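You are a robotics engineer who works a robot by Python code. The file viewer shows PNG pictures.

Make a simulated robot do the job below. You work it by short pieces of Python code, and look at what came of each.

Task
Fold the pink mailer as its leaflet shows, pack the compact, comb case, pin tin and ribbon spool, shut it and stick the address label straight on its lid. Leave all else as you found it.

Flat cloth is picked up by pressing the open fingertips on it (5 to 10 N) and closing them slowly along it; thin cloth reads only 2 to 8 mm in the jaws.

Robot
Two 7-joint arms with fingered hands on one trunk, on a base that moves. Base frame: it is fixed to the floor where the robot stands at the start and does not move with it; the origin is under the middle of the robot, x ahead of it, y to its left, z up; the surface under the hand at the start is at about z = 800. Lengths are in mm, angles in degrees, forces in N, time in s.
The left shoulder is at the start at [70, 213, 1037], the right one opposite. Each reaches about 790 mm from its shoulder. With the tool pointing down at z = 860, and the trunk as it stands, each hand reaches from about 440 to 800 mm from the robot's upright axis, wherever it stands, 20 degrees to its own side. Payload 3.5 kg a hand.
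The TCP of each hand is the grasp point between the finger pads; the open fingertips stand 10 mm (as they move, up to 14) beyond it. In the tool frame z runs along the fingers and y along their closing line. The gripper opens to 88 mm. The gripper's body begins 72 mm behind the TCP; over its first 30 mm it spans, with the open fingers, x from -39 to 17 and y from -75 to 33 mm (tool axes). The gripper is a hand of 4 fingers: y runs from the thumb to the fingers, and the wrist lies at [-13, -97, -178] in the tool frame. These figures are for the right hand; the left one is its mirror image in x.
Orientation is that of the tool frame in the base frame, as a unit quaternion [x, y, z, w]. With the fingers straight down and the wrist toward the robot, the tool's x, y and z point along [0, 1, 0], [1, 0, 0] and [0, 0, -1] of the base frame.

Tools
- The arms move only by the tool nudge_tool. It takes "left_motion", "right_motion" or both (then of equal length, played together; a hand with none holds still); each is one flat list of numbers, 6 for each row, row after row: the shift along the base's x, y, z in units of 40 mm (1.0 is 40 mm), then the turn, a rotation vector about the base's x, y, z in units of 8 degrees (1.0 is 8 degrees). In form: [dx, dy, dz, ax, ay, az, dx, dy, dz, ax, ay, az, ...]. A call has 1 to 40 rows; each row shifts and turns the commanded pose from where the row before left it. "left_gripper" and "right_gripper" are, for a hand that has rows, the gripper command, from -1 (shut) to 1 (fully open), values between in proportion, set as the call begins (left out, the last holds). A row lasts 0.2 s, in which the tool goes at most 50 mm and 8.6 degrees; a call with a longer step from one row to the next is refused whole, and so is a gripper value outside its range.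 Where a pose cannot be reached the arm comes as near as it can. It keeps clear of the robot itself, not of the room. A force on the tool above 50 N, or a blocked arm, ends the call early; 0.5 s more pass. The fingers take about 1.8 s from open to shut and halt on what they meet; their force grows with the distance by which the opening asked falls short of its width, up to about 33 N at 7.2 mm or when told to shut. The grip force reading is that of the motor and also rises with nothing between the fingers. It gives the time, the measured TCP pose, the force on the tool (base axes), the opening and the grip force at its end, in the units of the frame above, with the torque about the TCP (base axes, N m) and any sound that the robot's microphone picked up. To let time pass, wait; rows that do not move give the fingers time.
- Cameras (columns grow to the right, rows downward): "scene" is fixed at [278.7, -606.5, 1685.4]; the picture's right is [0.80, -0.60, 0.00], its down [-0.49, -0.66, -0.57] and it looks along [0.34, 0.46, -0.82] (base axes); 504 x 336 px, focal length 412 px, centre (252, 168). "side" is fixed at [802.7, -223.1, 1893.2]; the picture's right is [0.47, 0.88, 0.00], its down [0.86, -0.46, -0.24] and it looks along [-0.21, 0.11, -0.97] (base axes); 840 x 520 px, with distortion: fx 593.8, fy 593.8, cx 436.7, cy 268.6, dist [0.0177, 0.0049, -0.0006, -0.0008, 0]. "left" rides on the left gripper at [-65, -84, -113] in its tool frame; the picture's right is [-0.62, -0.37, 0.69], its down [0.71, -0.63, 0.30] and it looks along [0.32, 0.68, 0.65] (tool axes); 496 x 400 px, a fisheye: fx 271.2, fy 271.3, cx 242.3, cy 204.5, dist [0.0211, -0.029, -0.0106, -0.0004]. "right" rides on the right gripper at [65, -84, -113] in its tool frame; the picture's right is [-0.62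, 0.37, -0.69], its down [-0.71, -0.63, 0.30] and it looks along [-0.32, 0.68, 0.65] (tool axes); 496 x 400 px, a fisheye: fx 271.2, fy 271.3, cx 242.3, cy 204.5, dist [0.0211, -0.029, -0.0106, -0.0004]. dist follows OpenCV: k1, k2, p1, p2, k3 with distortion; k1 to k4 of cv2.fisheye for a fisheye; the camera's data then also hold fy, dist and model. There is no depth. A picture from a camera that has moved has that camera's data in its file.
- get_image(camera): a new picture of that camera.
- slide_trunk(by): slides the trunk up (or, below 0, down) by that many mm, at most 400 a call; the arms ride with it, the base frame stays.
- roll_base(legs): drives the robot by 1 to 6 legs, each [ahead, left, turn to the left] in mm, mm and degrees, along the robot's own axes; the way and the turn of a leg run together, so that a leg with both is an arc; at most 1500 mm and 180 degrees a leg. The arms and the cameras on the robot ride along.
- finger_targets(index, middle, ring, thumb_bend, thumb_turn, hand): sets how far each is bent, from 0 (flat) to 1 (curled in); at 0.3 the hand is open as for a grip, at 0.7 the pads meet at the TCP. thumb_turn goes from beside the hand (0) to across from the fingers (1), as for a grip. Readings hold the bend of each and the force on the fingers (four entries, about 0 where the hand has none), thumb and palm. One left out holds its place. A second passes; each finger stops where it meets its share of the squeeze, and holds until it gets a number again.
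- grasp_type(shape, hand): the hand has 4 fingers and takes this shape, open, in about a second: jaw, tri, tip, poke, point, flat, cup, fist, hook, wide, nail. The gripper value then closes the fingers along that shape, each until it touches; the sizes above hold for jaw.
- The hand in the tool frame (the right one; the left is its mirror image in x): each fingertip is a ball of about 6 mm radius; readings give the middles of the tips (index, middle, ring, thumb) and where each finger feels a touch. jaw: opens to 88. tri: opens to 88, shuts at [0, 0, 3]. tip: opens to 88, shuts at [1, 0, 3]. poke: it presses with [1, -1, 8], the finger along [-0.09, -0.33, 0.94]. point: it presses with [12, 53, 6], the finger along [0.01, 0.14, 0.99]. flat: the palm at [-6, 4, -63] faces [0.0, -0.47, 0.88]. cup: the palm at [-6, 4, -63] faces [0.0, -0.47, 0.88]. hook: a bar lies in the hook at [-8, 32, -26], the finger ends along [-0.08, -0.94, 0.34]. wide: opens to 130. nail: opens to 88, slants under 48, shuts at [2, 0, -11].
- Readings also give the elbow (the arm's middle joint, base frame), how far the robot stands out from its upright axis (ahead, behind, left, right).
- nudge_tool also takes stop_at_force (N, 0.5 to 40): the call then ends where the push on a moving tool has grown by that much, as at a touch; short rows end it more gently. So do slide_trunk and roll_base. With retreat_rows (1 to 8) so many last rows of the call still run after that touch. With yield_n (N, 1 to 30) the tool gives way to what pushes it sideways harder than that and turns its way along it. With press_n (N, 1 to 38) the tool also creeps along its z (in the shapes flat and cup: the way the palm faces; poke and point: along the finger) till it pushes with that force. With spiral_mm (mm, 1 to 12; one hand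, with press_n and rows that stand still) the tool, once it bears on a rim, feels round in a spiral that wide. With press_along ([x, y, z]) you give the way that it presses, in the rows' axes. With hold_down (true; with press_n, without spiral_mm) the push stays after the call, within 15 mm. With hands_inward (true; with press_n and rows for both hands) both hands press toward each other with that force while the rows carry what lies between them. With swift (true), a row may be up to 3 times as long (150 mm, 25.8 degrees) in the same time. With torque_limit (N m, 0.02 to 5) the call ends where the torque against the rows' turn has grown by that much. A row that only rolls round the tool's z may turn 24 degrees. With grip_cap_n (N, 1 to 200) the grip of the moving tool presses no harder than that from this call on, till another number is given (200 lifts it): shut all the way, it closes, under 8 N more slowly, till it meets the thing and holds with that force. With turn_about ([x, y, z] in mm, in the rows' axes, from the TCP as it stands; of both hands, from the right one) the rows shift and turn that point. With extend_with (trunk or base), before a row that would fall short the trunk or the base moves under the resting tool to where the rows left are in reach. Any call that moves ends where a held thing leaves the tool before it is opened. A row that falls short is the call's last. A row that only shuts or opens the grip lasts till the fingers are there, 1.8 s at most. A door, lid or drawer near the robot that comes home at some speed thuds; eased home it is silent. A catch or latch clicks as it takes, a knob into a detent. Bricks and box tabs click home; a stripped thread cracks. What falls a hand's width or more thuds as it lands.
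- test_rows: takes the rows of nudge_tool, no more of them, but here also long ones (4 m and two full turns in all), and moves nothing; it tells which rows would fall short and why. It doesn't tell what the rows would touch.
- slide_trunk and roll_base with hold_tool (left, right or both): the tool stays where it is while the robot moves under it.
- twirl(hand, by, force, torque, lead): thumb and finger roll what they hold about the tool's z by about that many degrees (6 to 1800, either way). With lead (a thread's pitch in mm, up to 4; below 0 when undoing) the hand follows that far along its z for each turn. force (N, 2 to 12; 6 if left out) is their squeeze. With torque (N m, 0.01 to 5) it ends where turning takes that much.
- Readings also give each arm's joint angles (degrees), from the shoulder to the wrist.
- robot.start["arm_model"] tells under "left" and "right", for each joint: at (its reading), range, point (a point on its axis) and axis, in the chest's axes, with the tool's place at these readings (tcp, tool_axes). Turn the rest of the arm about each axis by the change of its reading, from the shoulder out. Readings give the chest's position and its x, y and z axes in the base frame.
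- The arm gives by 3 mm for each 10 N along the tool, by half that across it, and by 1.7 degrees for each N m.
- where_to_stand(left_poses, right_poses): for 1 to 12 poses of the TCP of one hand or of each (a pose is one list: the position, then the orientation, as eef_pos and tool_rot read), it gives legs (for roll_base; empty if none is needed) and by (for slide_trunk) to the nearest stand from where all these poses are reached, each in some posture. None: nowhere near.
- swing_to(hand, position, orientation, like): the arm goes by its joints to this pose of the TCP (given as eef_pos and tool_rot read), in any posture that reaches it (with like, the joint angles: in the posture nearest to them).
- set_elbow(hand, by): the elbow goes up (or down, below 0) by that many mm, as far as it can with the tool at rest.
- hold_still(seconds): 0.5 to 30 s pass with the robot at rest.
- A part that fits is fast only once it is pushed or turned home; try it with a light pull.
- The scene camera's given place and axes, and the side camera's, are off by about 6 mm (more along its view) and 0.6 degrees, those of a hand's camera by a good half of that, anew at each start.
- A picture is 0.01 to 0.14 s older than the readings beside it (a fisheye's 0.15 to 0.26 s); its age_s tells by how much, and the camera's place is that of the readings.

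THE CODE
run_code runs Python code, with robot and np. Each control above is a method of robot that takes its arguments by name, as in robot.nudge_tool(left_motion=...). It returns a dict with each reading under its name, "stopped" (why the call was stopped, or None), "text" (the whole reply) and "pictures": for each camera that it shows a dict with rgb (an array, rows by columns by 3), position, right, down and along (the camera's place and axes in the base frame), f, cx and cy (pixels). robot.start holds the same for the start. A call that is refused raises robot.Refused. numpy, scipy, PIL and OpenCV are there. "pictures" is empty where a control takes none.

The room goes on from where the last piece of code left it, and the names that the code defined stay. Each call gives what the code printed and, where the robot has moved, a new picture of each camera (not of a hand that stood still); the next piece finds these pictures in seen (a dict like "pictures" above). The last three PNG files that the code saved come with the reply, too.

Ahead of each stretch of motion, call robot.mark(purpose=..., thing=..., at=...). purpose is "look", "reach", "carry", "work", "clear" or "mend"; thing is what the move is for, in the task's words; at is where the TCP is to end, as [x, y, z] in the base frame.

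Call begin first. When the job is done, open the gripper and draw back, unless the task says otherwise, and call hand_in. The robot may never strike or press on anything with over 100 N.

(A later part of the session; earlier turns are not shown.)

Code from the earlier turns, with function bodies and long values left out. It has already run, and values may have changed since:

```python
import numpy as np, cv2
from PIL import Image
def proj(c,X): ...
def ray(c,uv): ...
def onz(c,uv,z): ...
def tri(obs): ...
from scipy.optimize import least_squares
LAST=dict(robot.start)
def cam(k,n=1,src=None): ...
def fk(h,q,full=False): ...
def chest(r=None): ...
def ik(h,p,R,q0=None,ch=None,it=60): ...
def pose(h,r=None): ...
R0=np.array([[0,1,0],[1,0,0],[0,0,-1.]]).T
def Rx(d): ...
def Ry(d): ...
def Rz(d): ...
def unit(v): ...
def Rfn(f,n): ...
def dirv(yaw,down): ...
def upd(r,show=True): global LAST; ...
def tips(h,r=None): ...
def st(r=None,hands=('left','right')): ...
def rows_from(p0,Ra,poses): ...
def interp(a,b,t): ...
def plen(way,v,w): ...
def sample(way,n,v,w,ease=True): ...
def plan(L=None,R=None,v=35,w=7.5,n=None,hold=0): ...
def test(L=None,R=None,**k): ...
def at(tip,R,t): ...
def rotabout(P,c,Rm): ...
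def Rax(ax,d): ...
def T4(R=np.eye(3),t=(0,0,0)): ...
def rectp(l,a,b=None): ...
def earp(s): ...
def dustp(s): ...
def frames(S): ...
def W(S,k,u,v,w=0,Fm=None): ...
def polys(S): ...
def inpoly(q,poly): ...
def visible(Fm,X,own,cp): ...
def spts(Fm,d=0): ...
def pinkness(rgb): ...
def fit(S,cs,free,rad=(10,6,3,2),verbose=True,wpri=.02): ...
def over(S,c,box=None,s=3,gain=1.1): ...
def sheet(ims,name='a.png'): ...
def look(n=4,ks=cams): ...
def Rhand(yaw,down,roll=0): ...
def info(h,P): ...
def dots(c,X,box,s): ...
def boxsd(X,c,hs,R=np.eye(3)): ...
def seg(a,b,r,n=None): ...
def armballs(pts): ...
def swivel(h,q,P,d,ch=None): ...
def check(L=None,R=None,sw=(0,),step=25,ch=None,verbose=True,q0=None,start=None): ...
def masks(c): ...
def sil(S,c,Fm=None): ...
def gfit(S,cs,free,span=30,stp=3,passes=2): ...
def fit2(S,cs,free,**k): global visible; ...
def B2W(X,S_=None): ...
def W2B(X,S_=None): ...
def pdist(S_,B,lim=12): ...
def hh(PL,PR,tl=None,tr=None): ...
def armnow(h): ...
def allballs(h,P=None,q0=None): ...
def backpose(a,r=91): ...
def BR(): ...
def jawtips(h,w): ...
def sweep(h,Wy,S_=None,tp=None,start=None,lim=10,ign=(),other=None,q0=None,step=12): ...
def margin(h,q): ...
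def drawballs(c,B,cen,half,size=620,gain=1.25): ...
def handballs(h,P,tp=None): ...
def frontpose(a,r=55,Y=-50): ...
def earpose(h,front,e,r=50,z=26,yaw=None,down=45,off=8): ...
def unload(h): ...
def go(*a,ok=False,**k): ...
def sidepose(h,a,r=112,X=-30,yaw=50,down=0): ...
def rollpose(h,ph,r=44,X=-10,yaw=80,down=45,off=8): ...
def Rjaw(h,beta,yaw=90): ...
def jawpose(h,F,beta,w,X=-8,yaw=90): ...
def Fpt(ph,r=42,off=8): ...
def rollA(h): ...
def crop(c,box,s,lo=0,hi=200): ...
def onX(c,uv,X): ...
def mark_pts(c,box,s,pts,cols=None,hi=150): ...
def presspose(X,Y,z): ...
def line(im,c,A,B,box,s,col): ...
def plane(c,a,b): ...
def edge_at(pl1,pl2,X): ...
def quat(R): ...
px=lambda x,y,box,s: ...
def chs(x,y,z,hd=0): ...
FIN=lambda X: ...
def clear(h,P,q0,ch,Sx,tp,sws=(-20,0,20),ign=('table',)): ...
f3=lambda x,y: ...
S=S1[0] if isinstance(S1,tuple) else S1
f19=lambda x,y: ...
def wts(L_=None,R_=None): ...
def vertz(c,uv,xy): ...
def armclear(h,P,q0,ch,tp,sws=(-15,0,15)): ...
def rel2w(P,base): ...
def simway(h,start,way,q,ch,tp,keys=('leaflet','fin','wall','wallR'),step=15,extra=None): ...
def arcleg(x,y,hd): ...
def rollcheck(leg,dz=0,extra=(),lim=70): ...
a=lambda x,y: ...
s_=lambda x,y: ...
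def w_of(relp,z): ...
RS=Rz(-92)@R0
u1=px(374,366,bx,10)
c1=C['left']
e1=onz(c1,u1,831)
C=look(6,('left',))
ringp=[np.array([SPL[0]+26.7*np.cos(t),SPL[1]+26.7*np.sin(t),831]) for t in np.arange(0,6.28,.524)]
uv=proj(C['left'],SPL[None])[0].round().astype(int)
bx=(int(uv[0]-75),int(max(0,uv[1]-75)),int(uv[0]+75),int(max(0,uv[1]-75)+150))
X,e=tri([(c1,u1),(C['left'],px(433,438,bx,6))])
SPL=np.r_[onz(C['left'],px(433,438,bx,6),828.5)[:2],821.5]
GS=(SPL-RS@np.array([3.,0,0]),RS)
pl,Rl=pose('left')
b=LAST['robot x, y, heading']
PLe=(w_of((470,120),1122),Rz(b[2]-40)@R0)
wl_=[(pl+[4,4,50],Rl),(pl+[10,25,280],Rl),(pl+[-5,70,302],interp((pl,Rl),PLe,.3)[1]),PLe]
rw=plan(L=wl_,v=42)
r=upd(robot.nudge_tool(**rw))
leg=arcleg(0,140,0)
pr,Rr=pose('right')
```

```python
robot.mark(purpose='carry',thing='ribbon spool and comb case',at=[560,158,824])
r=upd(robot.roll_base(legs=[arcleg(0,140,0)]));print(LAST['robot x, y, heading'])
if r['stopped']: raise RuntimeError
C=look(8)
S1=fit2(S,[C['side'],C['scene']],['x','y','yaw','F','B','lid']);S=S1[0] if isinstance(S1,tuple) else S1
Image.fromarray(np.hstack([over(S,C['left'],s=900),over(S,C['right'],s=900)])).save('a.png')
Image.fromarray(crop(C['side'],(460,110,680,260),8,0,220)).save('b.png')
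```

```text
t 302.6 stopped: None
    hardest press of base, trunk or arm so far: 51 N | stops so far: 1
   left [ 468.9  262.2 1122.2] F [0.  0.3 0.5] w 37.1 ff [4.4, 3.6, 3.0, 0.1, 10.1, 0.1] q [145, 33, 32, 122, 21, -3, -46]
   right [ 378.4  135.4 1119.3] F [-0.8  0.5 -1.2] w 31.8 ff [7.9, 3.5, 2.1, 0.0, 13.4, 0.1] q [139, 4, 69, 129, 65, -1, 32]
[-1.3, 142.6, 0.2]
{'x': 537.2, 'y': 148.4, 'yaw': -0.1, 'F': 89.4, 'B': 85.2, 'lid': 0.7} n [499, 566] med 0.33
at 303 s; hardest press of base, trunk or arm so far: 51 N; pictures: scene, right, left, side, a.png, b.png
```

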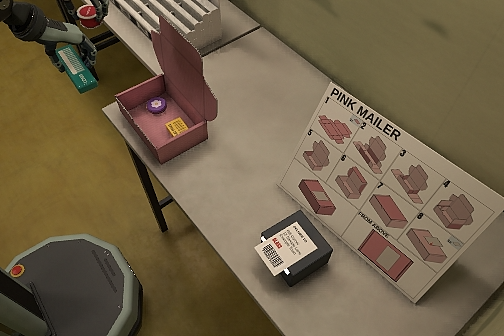

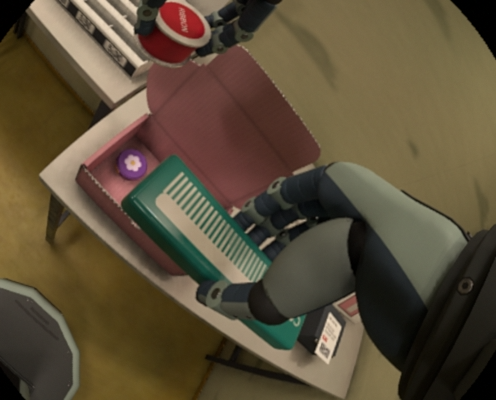

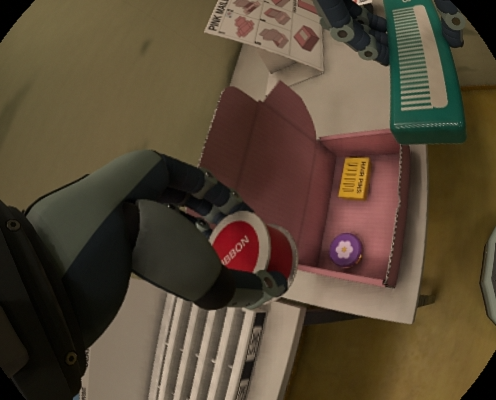

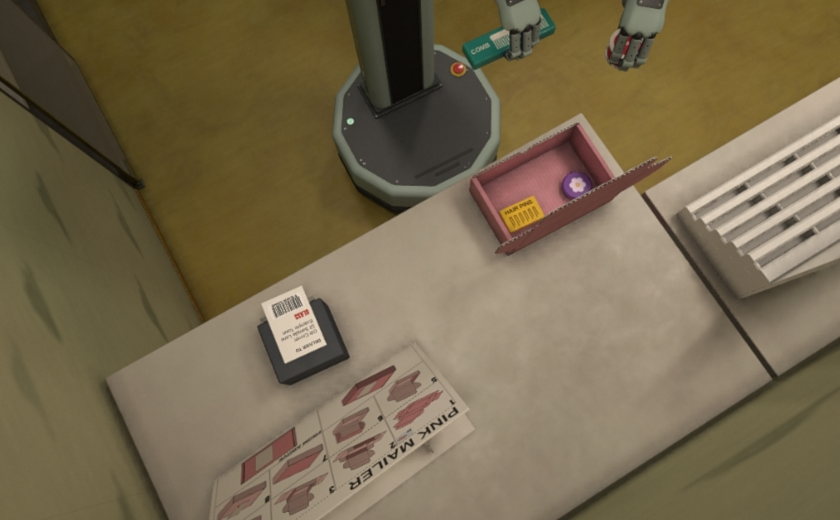

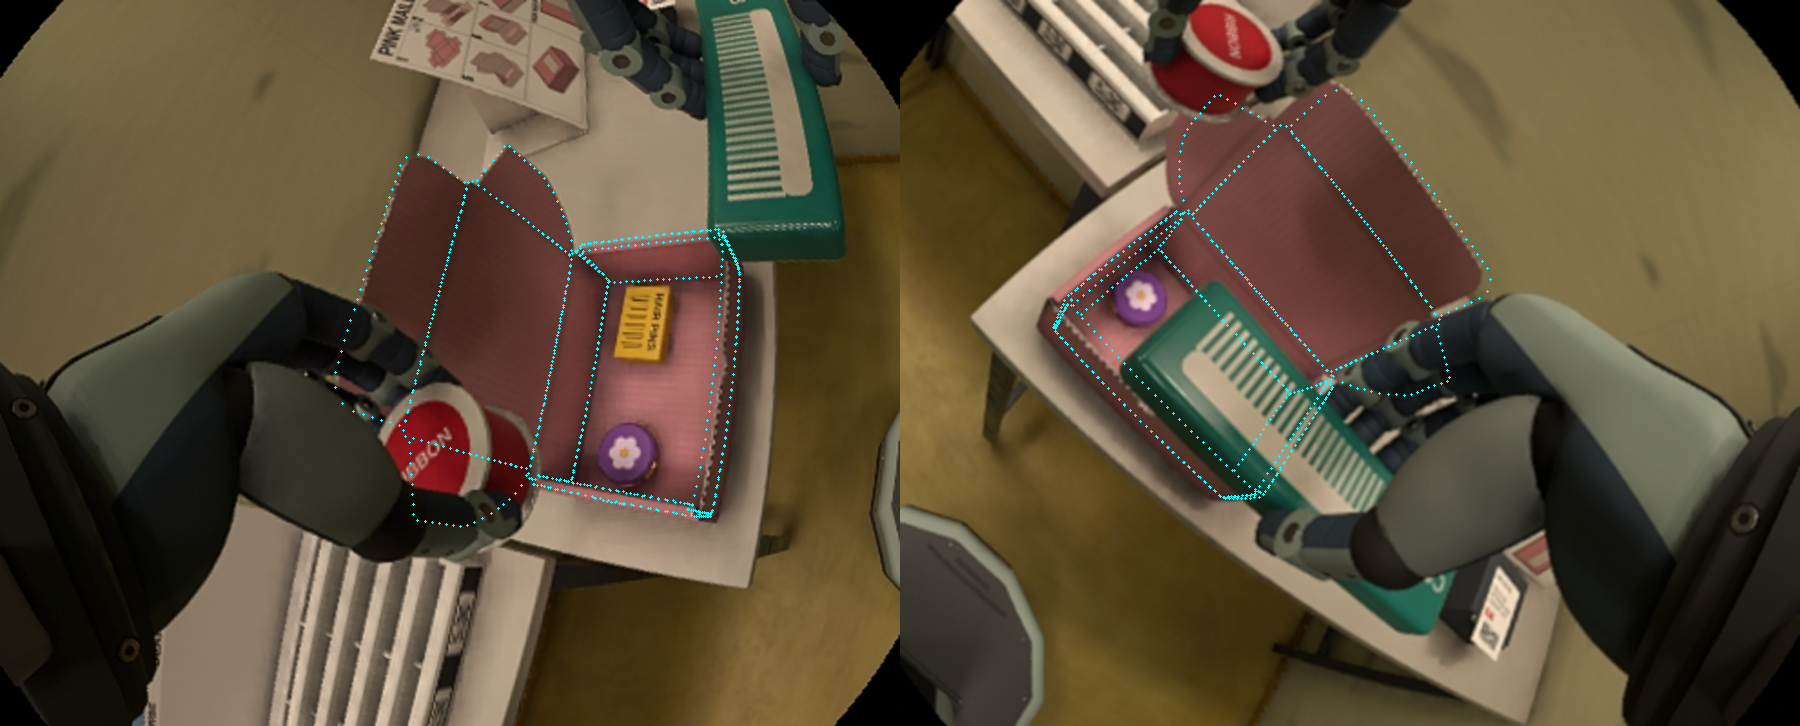

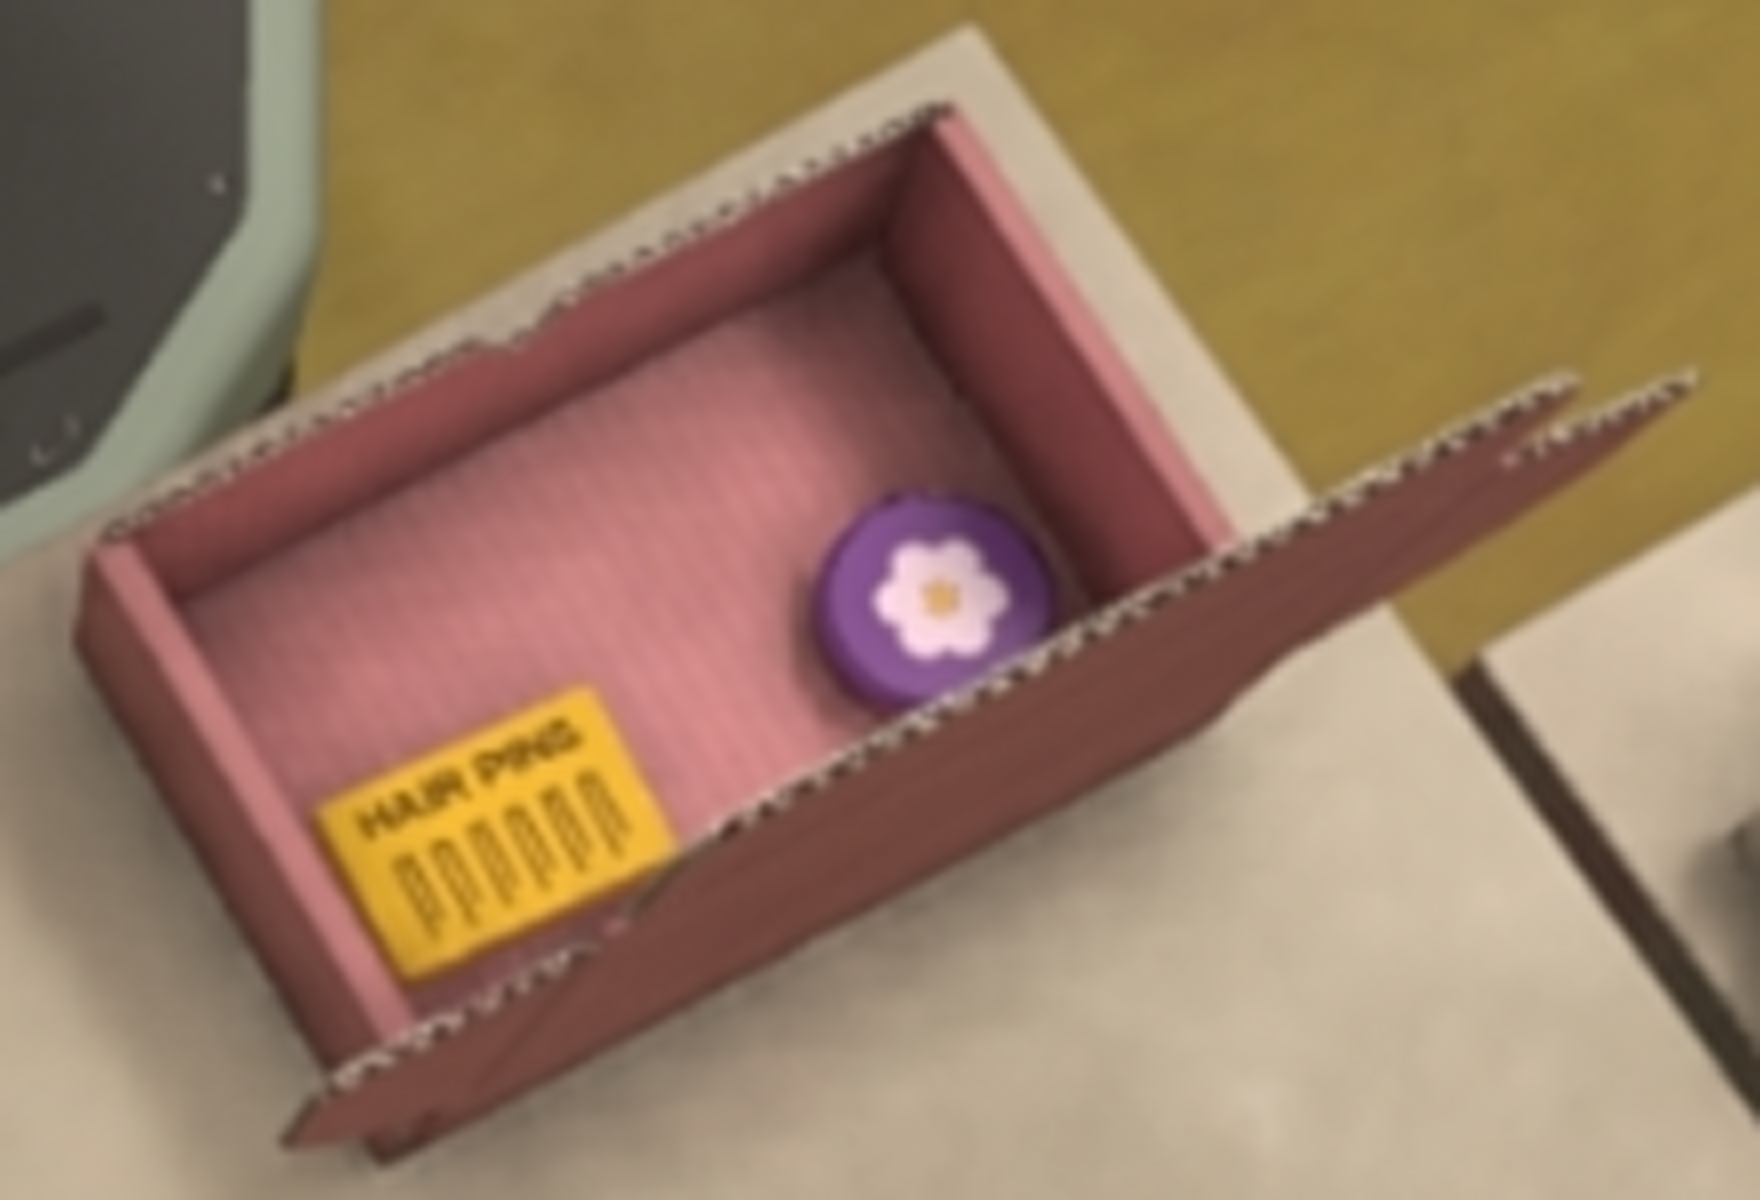

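```python
sd=C['side'];g=lambda x,y:px(x,y,(460,110),8)
tin=np.array([W2B(onz(sd,g(*u),826)) for u in((315,808),(590,682),(682,850),(412,985))]);print(tin.round(1))
print('compact',W2B(onz(sd,g(941,598),823)).round(1))
cl,cr=C['left'],C['right'];k=900/496
pl,Rl=pose('left');pr,Rr=pose('right')
def intool(h,X): p,R=pose(h);return (X-p)@R
def on_tool_z(h,c,uv,z):
    p,R=pose(h);o=(c['position']-p)@R;d=ray(c,np.array(uv,float))@R;return o+d*(z-o[2])/d[2]
for z in (-8,-5): print('spool top centre',on_tool_z('left',cl,(428/k,452/k),z).round(1))
X,e=tri([(cl,np.array([428/k,452/k])),(cr,np.array([(1236-900)/k,38/k]))]);print(intool('left',X).round(1),e)
for u in ((176,155),(123,203),(289,350)): print('comb corner',on_tool_z('right',cr,u,0).round(1))
Image.fromarray(np.hstack([crop(cl,(190,190,320,320),7,0,220),crop(cr,(125,0,235,110),8.273,0,220)[:910,:910]])).save('a.png')
```

```text
[[ -6.4 -91.4  22. ]
 [ -2.7 -18.   22. ]
 [ 43.9 -20.3  22. ]
 [ 42.4 -93.1  22. ]]
compact [18.2 67.8 19. ]
spool top centre [ 1.7  1.2 -8. ]
spool top centre [ 3.7  3.7 -5. ]
[ -4.3  -6.4 -16.7] [array([0.5, 0.3]), array([ 0.4, -0.2])]
comb corner [60.9 19.8  0. ]
comb corner [ 62.6 -24.4   0. ]
comb corner [-73.2 -24.    0. ]
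at 303 s; hardest press of base, trunk or arm so far: 51 N; pictures: a.png
```

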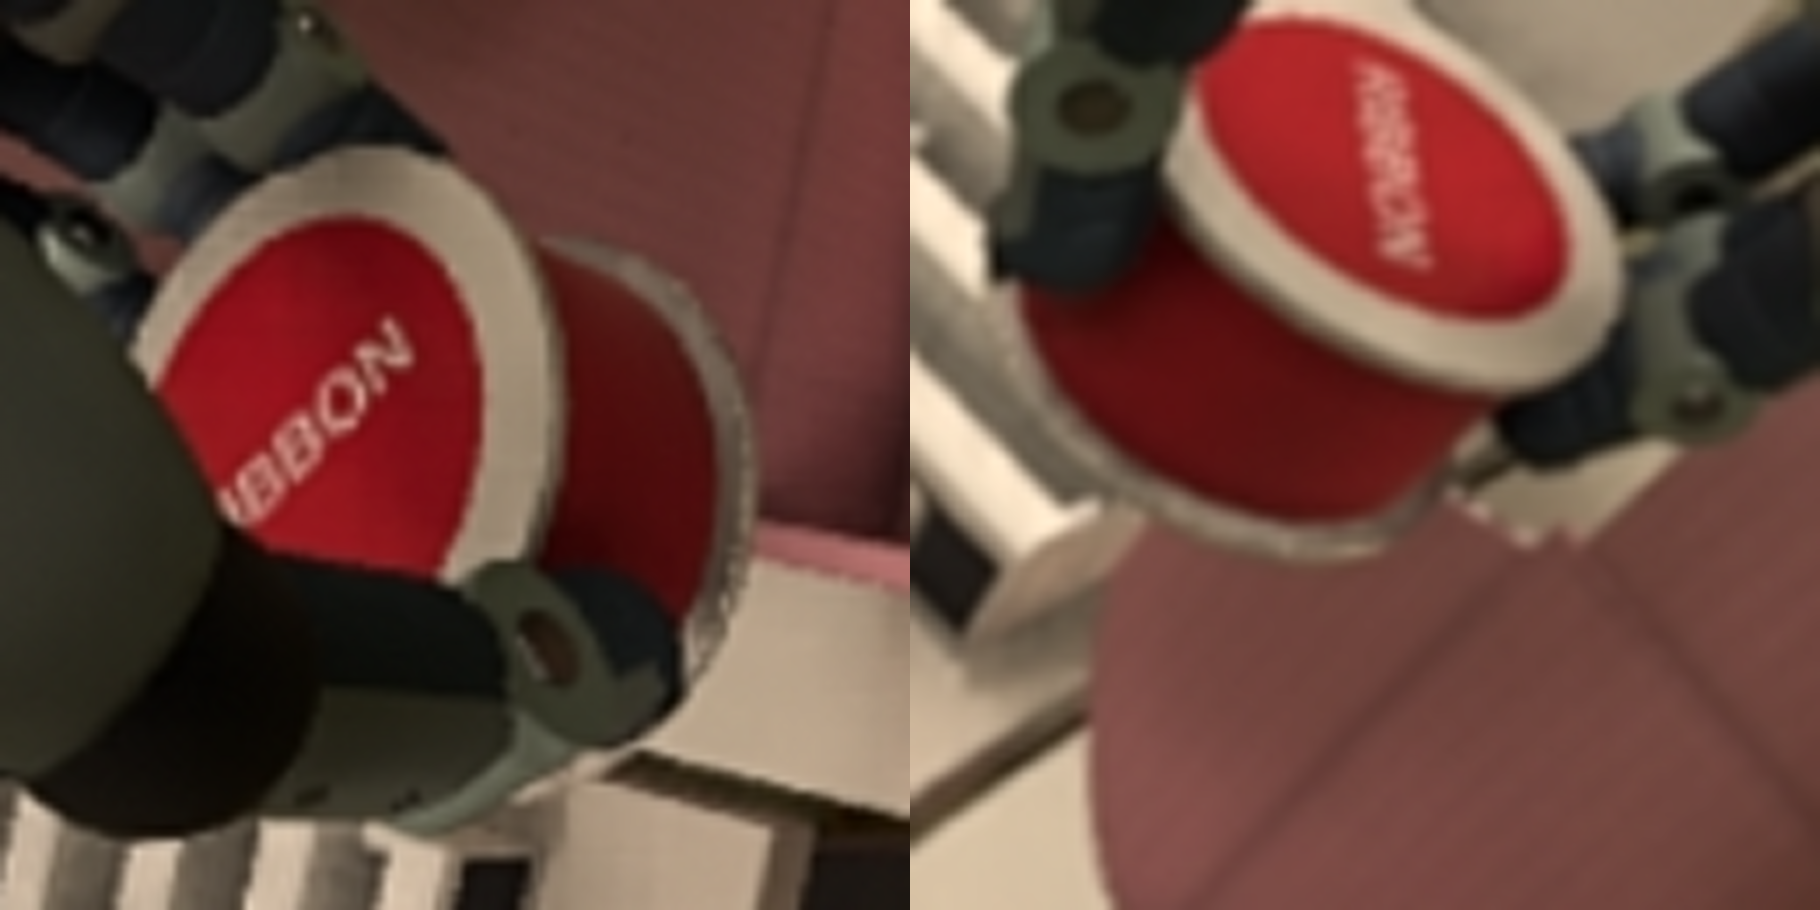

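```python
print(LAST['left_fingertips'],LAST['right_fingertips'])
h7=lambda x,y:px(x,y,(190,190),7)
top=np.array([h7(*u) for u in((135,345),(200,235),(290,165),(380,145),(460,175),(520,250),(550,350),(548,450),(520,545))])
bot=np.array([h7(*u) for u in((550,235),(630,258),(700,320),(745,410),(755,490),(740,590),(705,665))])
red=np.array([h7(*u) for u in((165,380),(230,275),(345,213),(430,250),(478,350),(478,470),(445,570))])
def ring3(par,zoff,r,n=180):
    c_=np.array(par[:3]);Rm=Rx(par[3])@Ry(par[4]);t=np.linspace(0,2*np.pi,n);P_=c_+np.c_[r*np.cos(t),r*np.sin(t),0*t+zoff]@Rm.T
    return pl+P_@Rl.T
def resid(par):
    o=[]
    for pts_,zo,r in((top,0,26.5),(bot,par[5],26.5),(red,0,par[6])):
        uv=proj(cl,ring3(par,zo,r,720));o+=list(np.linalg.norm(uv[None]-pts_[:,None],axis=-1).min(1))
    return o+[(par[5]-26)*.2,(par[0]-8)*.3,(par[1]+2)*.3]
sol=least_squares(resid,[8,-2,-8,0,0,26,20],diff_step=1e-2,x_scale=1);print(sol.x.round(1),np.round(sol.fun,1))
```

```text
[[-5.0, 21.1, 3.1], [8.8, 26.2, 2.8], [23.1, 22.0, 0.0], [-0.3, -27.1, 3.2]] [[5.0, 22.4, 3.2], [-9.3, 22.0, 3.9], [-23.0, 22.1, -0.5], [1.2, -25.0, 2.5]]
[  4.9  -2.1 -11.    4.6   0.5  24.   20.4] [ 0.4  0.5  0.3  0.1  0.4  0.1  0.5  0.4  0.6  0.5  0.7  0.7  0.3  0.6  0.4  0.5  0.7  0.1  0.6  0.1  0.1  0.2  0.3 -0.4 -0.9 -0. ]
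at 303 s; hardest press of base, trunk or arm so far: 51 N; pictures: none, as the robot has not moved
```

```python
RK=BR()@Ry(4.5)@R0
PK=(B2W([-33.5,10,13.5])+RK@np.array([6.,2,0]),RK)
RS2=BR()@R0
PS=(B2W([24.5,9.5,17.])-RS2@np.array([6.,-2,0]),RS2)
def tuckpose(phi,beta,Y=-5,r=42,S_=None):
    S_=dict(S_ or S);S_['tuck']=phi;F=frames(S_)['tuck'];P=F[:3,:3]@np.array([r,Y,-1.2])+F[:3,3]
    R=BR()@Ry(-beta)@R0;return (P-R@np.array([0,-.5,3.]),R)
def Rside(h,psi,pitch=0):
    sy=1 if h=='left' else -1;a=np.radians(psi)
    z=np.array([np.sin(a),-sy*np.cos(a),0]);y=np.array([np.cos(a),sy*np.sin(a),0]);x=np.cross(y,z)
    R=np.c_[x,y,z];return BR()@Rax(np.cross([0,0,1],z),pitch)@R
def dustpose(h,phi,psi,theta=None,d=40,s=100,pitch=0,S_=None):
    S_=dict(S_ or S);k='dL' if h=='left' else 'dR';S_[k]=phi
    if theta is not None: S_['lid']=theta
    F=frames(S_)[k];P=F[:3,:3]@np.array([d,-s if h=='left' else s,-1.2])+F[:3,3]
    R=Rside(h,psi,pitch);return (P-R@np.array([0,-.5,3.]),R)
print(W2B(tuckpose(0,20)[0]).round(),W2B(tuckpose(105,80)[0]).round(),[W2B(dustpose(h,ph,ps,th)[0]).round() for h in('left','right') for ph,ps,th in((0,15,None),(95,68,None),(95,68,45))])
def simseq(h,poses,q,ch,start=None):
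    P0_=start or pose(h);out=[]
    for nm,P in poses:
        Wy=[P0_,P];n=int(plen(Wy,20,5).sum())+2;worst=0
        for Q in sample(Wy,n,20,5,False): q,e,ea,pts=ik(h,*Q,q0=q,ch=ch);worst=max(worst,e+3*ea)
        print('   ',h,nm,q.round().astype(int).tolist(),'err',round(worst),'elbow',pts[3].round());P0_=P
    return q
for cz in (1274,1130):
    ch=chs(-1,143,cz);dz=np.array([0,0,cz-1274.]);print(cz)
    simseq('right',[('comb',PK),('up',(PK[0]+[0,0,270],RK)),('t0',tuckpose(0,20)),('t50',tuckpose(50,50)),('t1',tuckpose(108,82)),('d0',dustpose('right',0,15)),('d1',dustpose('right',95,68)),('d2',dustpose('right',95,68,45))],np.array(LAST['right_joint angles']),ch,(pose('right')[0]+dz,pose('right')[1]))
    simseq('left',[('spool',PS),('up',(PS[0]+[0,0,130],RS2)),('d0',dustpose('left',0,15)),('d1',dustpose('left',95,68)),('d2',dustpose('left',95,68,45))],np.array(LAST['left_joint angles']),ch,(pose('left')[0]+dz,pose('left')[1]))
```

```text
[ 93.  -5. 255.] [ 45.  -5. 204.] [array([ 87., 148., 167.]), array([ 44., 104., 170.]), array([-19., 104., 118.]), array([  87., -148.,  167.]), array([  44., -104.,  170.]), array([ -19., -104.,  118.])]
1274
    right comb [88, -14, 35, 73, 39, 20, 4] err 0 elbow [ 351.   18. 1241.]
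    right up [127, -3, 56, 97, 55, 0, 9] err 0 elbow [ 314.  -32. 1438.]
    right t0 [116, -6, 42, 85, 44, 26, 3] err 0 elbow [ 340.  -18. 1385.]
    right t50 [94, -6, 54, 88, 82, 80, 29] err 0 elbow [ 361.  -15. 1279.]
    right t1 [80, -13, 25, 71, 15, 113, -13] err 0 elbow [ 344.   11. 1198.]
    right d0 [72, -13, -58, 58, -44, 88, 96] err 0 elbow [ 344.  -29. 1170.]
    right d1 [81, 7, 31, 88, -16, 100, 45] err 0 elbow [ 357.  -91. 1206.]
    right d2 [74, 2, 24, 88, -17, 109, 51] err 0 elbow [ 346.  -69. 1167.]
    left spool [85, -8, 37, 64, 34, 22, -8] err 0 elbow [ 356.  298. 1226.]
    left up [105, -2, 46, 84, 45, 18, -3] err 0 elbow [ 359.  324. 1330.]
    left d0 [60, 35, 60, 53, -54, -10, 4] err 0 elbow [ 284.  503. 1132.]
    left d1 [31, 15, 97, 76, -82, 33, -64] err 0 elbow [ 225.  407. 1027.]
    left d2 [17, 13, 104, 76, -82, 18, -66] err 0 elbow [162. 397. 996.]
1130
    right comb [110, -7, 48, 92, 50, 14, 9] err 0 elbow [ 349.  -11. 1211.]
    right up [141, 0, 63, 88, 63, -20, -2] err 0 elbow [ 264.  -43. 1352.]
    right t0 [132, -1, 51, 84, 50, 11, -3] err 0 elbow [ 300.  -40. 1314.]
    right t50 [128, -12, 47, 103, 75, 53, 37] err 0 elbow [ 306.   13. 1289.]
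    right t1 [106, -7, 31, 99, 0, 113, -32] err 70 elbow [ 355.  -17. 1189.]
    right d0 [77, -21, -88, 72, -82, 100, 88] err 21 elbow [ 348.    9. 1067.]
    right d1 [103, 13, 31, 110, -40, 104, 18] err 18 elbow [ 359. -120. 1171.]
    right d2 [92, 17, 41, 117, 0, 113, 48] err 3 elbow [ 358. -138. 1120.]
    left spool [110, -5, 40, 86, 41, 14, 3] err 0 elbow [ 351.  309. 1210.]
    left up [127, -1, 48, 91, 48, 0, 2] err 0 elbow [ 316.  329. 1293.]
    left d0 [86, 50, 54, 87, -39, -1, -1] err 0 elbow [ 274.  569. 1098.]
    left d1 [30, 14, 118, 106, -81, 36, -101] err 0 elbow [227. 404. 884.]
    left d2 [15, 15, 117, 112, -82, 23, -101] err 0 elbow [160. 407. 853.]
at 303 s; hardest press of base, trunk or arm so far: 51 N; pictures: none, as the robot has not moved
```

```python
def both_clear(rowsL,rowsR,tl=None,tr=None,exL=None,exR=None):
    ql=np.array(LAST['left_joint angles']);qr=np.array(LAST['right_joint angles']);mn=[]
    for a,b_ in zip(rowsL,rowsR):
        ql,_,_,p1=ik('left',*a,q0=ql);qr,_,_,p2=ik('right',*b_,q0=qr)
        A=np.r_[handballs('left',a,tl),armballs(p1)];B=np.r_[handballs('right',b_,tr),armballs(p2)]
        if exL: A=np.r_[A,exL(a)]
        if exR: B=np.r_[B,exR(b_)]
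        mn.append(round((np.linalg.norm(A[:,None,:3]-B[None,:,:3],axis=-1)-A[:,None,3]-B[None,:,3]).min()))
    return mn
combb=lambda P:seg(P[0]+P[1]@[55,-2,3],P[0]+P[1]@[-66,-2,3],19);spoolb=lambda P:np.array([np.r_[P[0]+P[1]@[6,-2,3],29]])
wr_=[(PK[0]+[-25,-15,140],RK),(PK[0]+[2,0,80],RK),(PK[0]+[1,0,38],RK)]
wl_=[(np.array([515,300,990.]),Rz(-15)@R0)]
n=11;rR=sample([pose('right')]+wr_,n,40,7.5);rL=sample([pose('left')]+wl_,n,40,7.5)
print(both_clear(rL,rR,exL=spoolb,exR=combb));sweep('right',wr_+[PK],tp=jawtips('right',33));sweep('left',wl_)
robot.mark(purpose='carry',thing='comb case',at=PK[0].round().tolist())
go(L=wl_,R=wr_,n=n)
C=look(6)
pr,Rr=pose('right')
Image.fromarray(np.hstack([over(S,C['left'],s=900),over(S,C['right'],s=900)])).save('a.png')
```

```text
[53, 46, 41, 38, 40, 45, 53, 54, 44, 40, 40]
right q [87, -13, 36, 72, 39, 21, 3] {'F': (7, 50, [73, -18, 19], '@1.00'), 'table': (4, 29, '@1.00'), 'floor': (2, 29, [-10, 21, 8], '@1.00')}
left q [122, 27, 29, 113, 21, 21, -31] {}
t 305.9 stopped: None
    left joints allow a turn about the tool's z of: [210.0, -20.0] | right joints allow a turn about the tool's z of: [20.0, -120.0] | hardest press of base, trunk or arm so far: 51 N | stops so far: 1
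   left [516.2 299.9 990.9] F [-0.5  0.  -0.6] w 37.3 ff [3.3, 3.1, 2.6, 0.0, 8.4, 0.1] q [124, 27, 28, 114, 20, 21, -31]
   right [507.8 162.1 855.3] F [ 0.5  0.  -0.6] w 31.7 ff [7.2, 3.4, 2.2, 0.0, 13.1, 0.0] q [95, -12, 39, 80, 42, 20, 7]
at 306 s; hardest press of base, trunk or arm so far: 51 N; pictures: scene, right, left, side, a.png
```

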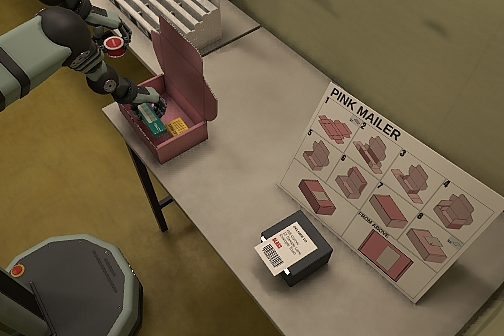

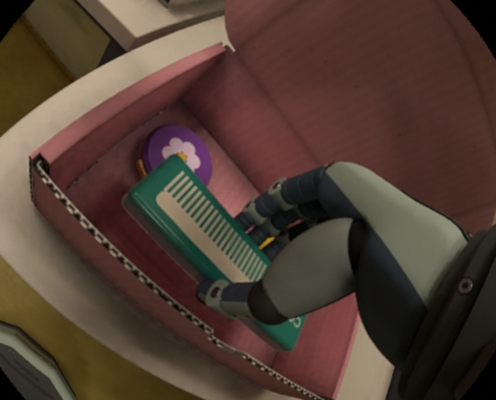

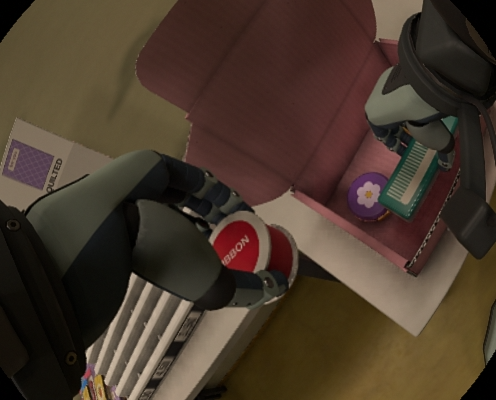

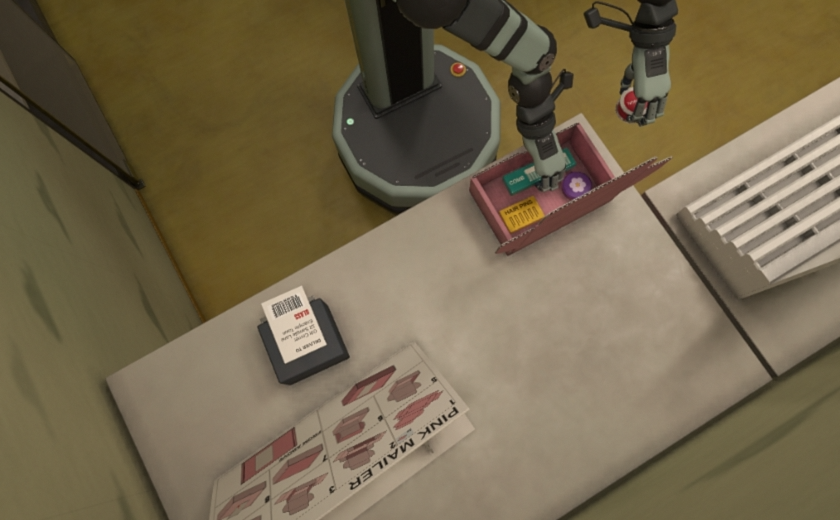

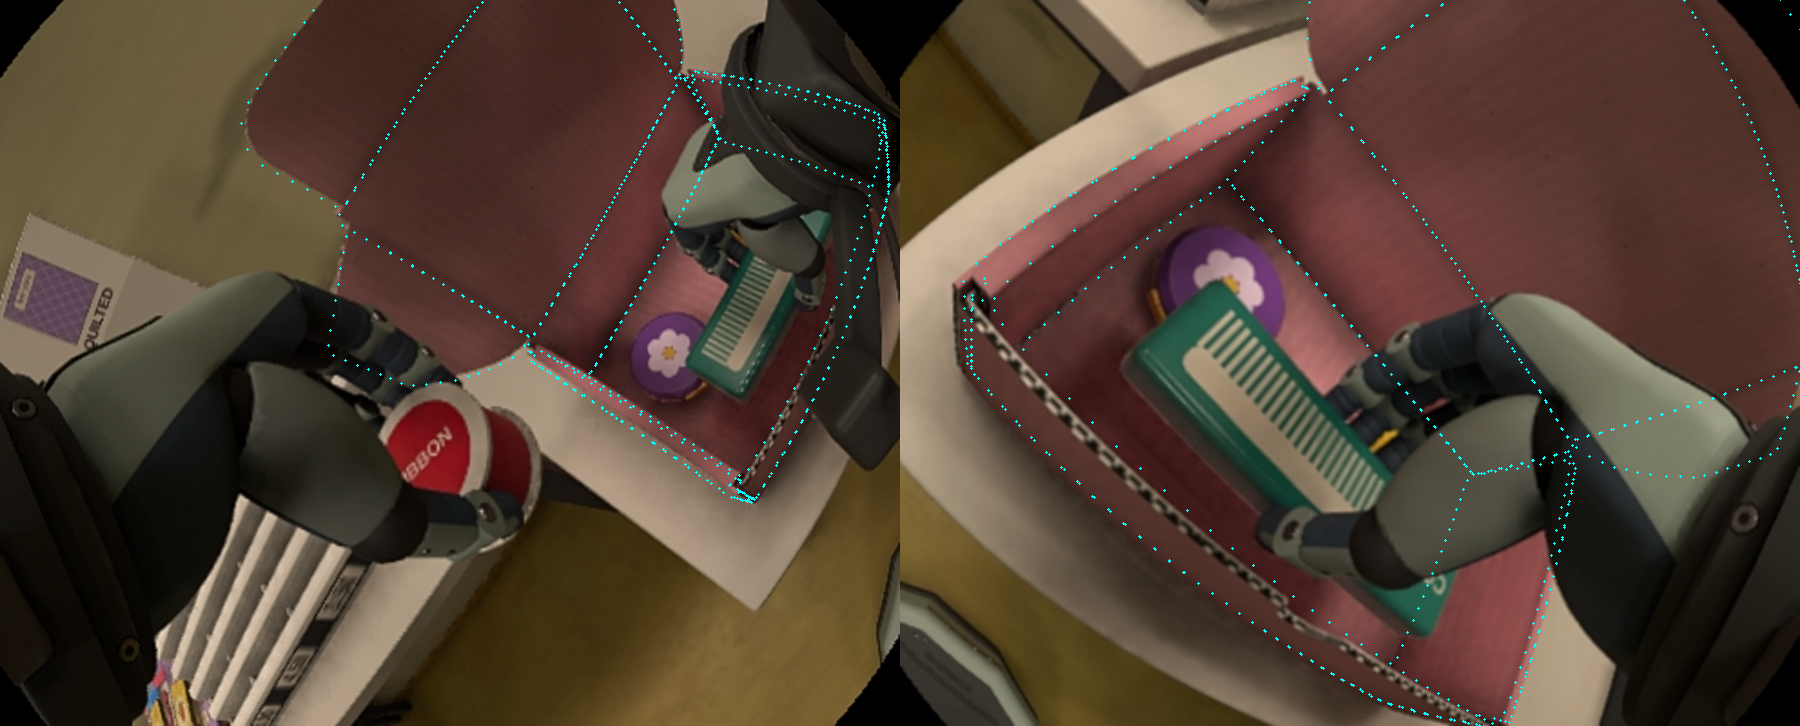

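```python
print('compact by right cam',W2B(onz(C['right'],np.array([332/1.8145,281/1.8145]),823)).round(1),'clasp',W2B(onz(C['right'],np.array([250/1.8145,303/1.8145]),814)).round(1))
pk=PK[0]+[-3,-3,0]
go(R=[(pk+[0,0,22],RK),(pk+[0,0,8],RK),(pk+[0,0,-4],RK)],n=4,stop_at_force=3)
C=look(4,('left','right'))
Image.fromarray(np.hstack([cv2.resize(C[k]['rgb'],None,fx=1.9,fy=1.9,interpolation=cv2.INTER_CUBIC) for k in('left','right')])).save('a.png')
print(W2B(pose('right')[0]))
```

```text
compact by right cam [18.6 69.7 19. ] clasp [-9.8 84.8 10. ]
t 308.3 stopped: stopped in row 4 (right hand): the force on the tool changed by as much as was asked; the commanded pose now lies on the row's line, as far along as the tool got
    right joints allow a turn about the tool's z of: [30.0, -110.0] | hardest press of base, trunk or arm so far: 51 N | stops so far: 1 | stopped in row 4 (right hand): the force on the tool changed by as much as was asked; the commanded pose now lies on the row's line, as far along as the tool got
   left [515.  300.8 988.9] F [-0.1 -0.3 -0.3] w 37.3 ff [3.2, 3.4, 2.9, 0.0, 8.6, 0.1] q [124, 27, 28, 114, 20, 21, -31]
   right [502.3 162.2 819.3] F [-0.4  0.1 -0.9] w 31.3 ff [7.8, 3.8, 1.9, 0.1, 13.5, 0.0] q [89, -14, 36, 76, 40, 22, 6]
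[-34.9  13.8  15.3]
at 308 s; hardest press of base, trunk or arm so far: 51 N; pictures: scene, right, side, a.png
```

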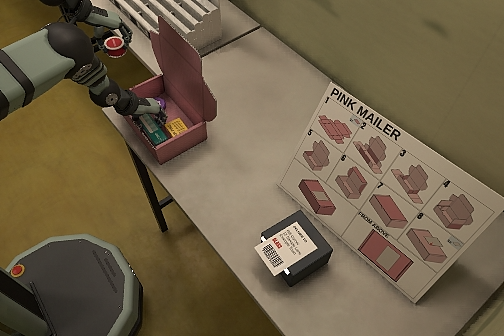

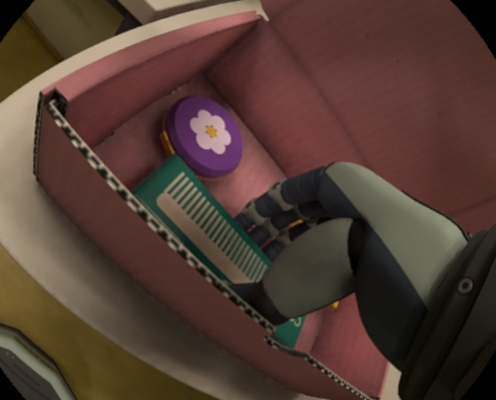

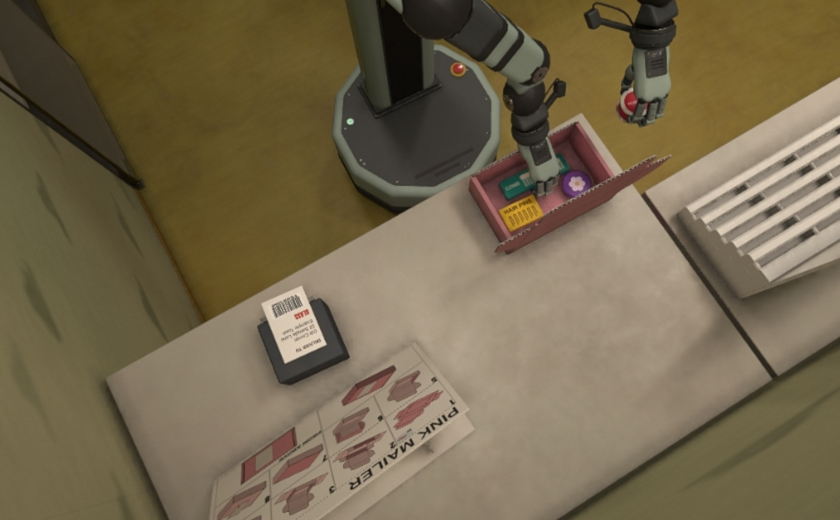

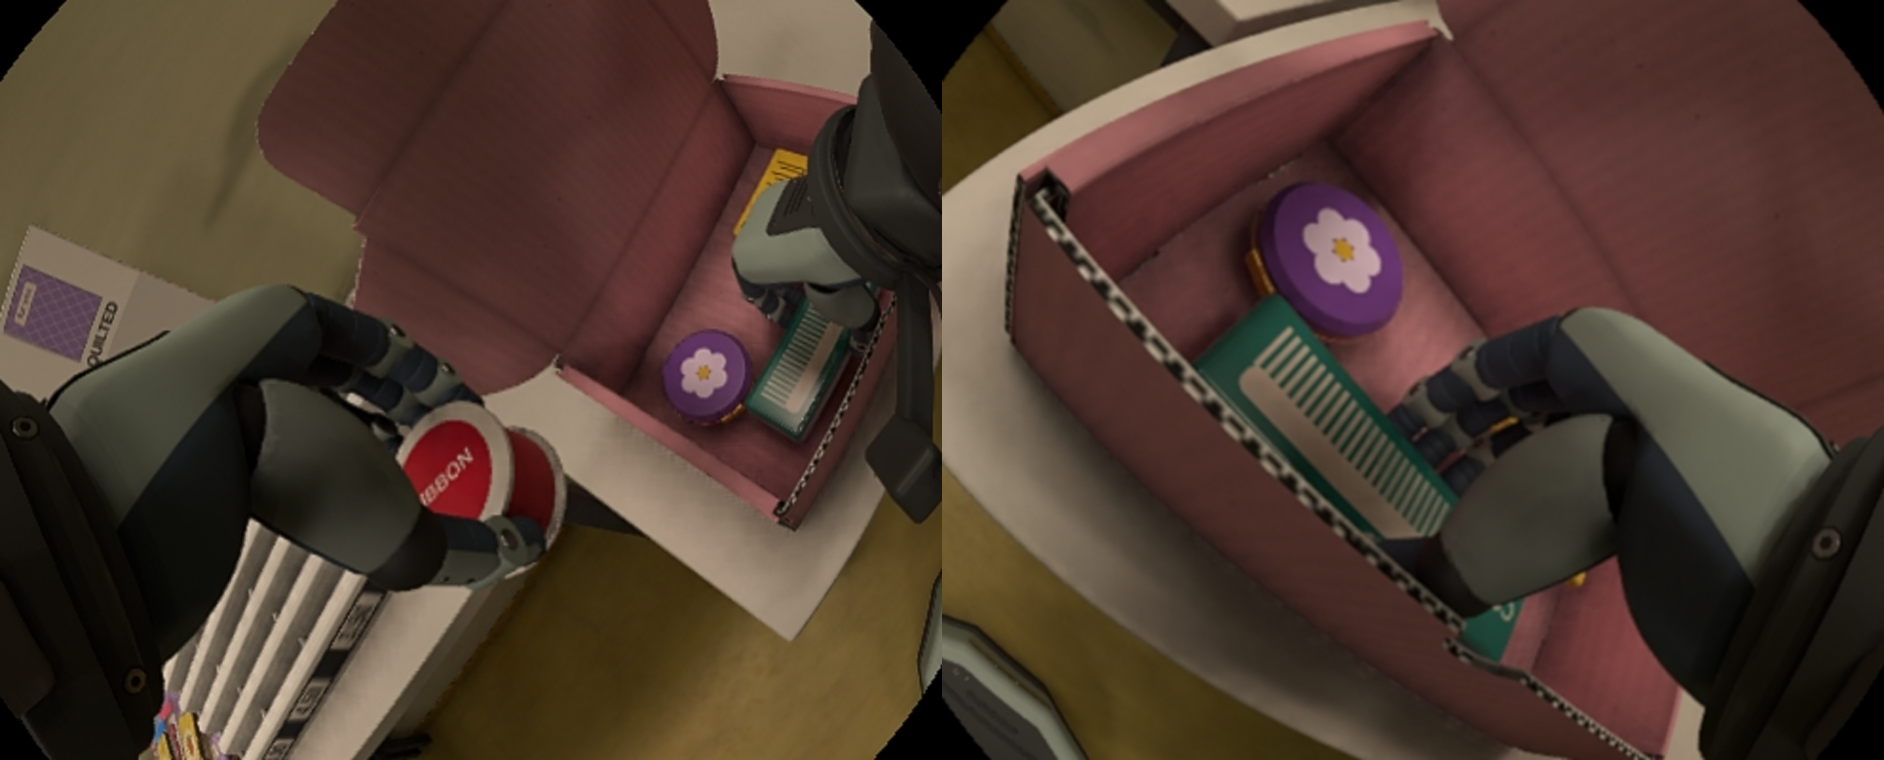

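```python
pr,Rr=pose('right');pl,Rl=pose('left')
robot.mark(purpose='clear',thing='comb case',at=[540,30,1100])
r=upd(robot.nudge_tool(right_motion=rows_from(pr,Rr,[(pr+[2.5,0,-.5],Rr)]),right_gripper=41/44-1))
Cf=look(4,('side','scene'));S1=fit2(S,[Cf['side'],Cf['scene']],['x','y','yaw','F','B','lid']);S=S1[0] if isinstance(S1,tuple) else S1
RS2=BR()@R0;PS=(B2W([25.5,10,17.])-RS2@np.array([5.5,-2,0]),RS2)
pr,Rr=pose('right')
wr_=[(pr+[2,0,35],Rr),(pr+[5,-15,95],Rr),(np.array([525,60,1020.]),BR()@Ry(-10)@R0),(np.array([565,15,1100.]),BR()@Ry(-20)@R0)]
wl_=[(PS[0]+[-20,55,125],Rz(-6)@R0),(PS[0]+[-6,5,85],RS2),(PS[0]+[-1,0,36],RS2)]
n=13;rR=sample([pose('right')]+wr_,n-3,40,7.5);rR+=[rR[-1]]*3;rL=[pose('left')]*5+sample([pose('left')]+wl_,n-5,40,7.5)
print(both_clear(rL,rR,exL=spoolb));sweep('right',wr_,tp=jawtips('right',41));sweep('left',wl_+[PS],tp=jawtips('left',42))
robot.mark(purpose='carry',thing='ribbon spool',at=PS[0].round().tolist())
r=upd(robot.nudge_tool(right_motion=rows_from(pr,Rr,rR),left_motion=rows_from(pl,Rl,rL)))
C=look(6)
ring=[B2W([25.5+26.5*np.cos(t),10+26.5*np.sin(t),19]) for t in np.arange(0,6.28,.35)]
Image.fromarray(np.hstack([mark_pts(C['left'],(0,0,496,400),1.9,ring,hi=220),cv2.resize(C['right']['rgb'],None,fx=1.9,fy=1.9,interpolation=cv2.INTER_CUBIC)])).save('a.png')
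```

```text
t 309.6 stopped: None
    right joints allow a turn about the tool's z of: [30.0, -110.0] | hardest press of base, trunk or arm so far: 51 N | stops so far: 1
   left [514.5 300.8 989.3] F [ 0.1  0.  -0.6] w 37.2 ff [3.3, 3.3, 3.0, 0.0, 8.8, 0.0] q [124, 27, 28, 114, 20, 21, -31]
   right [502.5 162.  818.3] F [0.4 0.  0.2] w 41.9 ff [0.0, 0.1, 0.3, 0.0, 0.0, 0.1] q [89, -14, 35, 75, 40, 22, 6]
{'x': 534.6, 'y': 148.7, 'yaw': -0.0, 'F': 89.5, 'B': 85.1, 'lid': 0.7} n [471, 500] med 0.45
[43, 49, 52, 51, 64, 69, 65, 71, 78, 54, 29, 39, 48]
right q [133, 16, 37, 117, 40, 36, 1] {'F': (6, 51, [72, -15, 17], '@0.03'), 'table': (16, 29, '@0.03')}
left q [87, -8, 35, 67, 34, 22, -5] {'lid': (4, 33, [1, 13, 11], '@0.91'), 'B': (1, 33, [46, 14, 9], '@1.00'), 'floor': (8, 29, [54, 0, 14], '@1.00'), 'table': (10, 29, '@1.00')}
t 313.4 stopped: None
    left joints allow a turn about the tool's z of: [100.0, -40.0] | right joints allow a turn about the tool's z of: [120.0, -200.0] | hardest press of base, trunk or arm so far: 51 N | stops so far: 1
   left [561.4 151.6 857.4] F [1.  0.1 0.2] w 37.6 ff [4.0, 3.9, 2.7, 0.0, 9.3, 0.0] q [94, -7, 36, 75, 36, 21, -2]
   right [ 567.2   13.6 1100. ] F [-0.3 -0.3 -0.1] w 41.2 ff [0.0, 0.0, 0.1, 0.0, 0.0, 0.1] q [134, 15, 36, 117, 40, 35, 2]
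at 313 s; hardest press of base, trunk or arm so far: 51 N; pictures: scene, right, left, side, a.png
```

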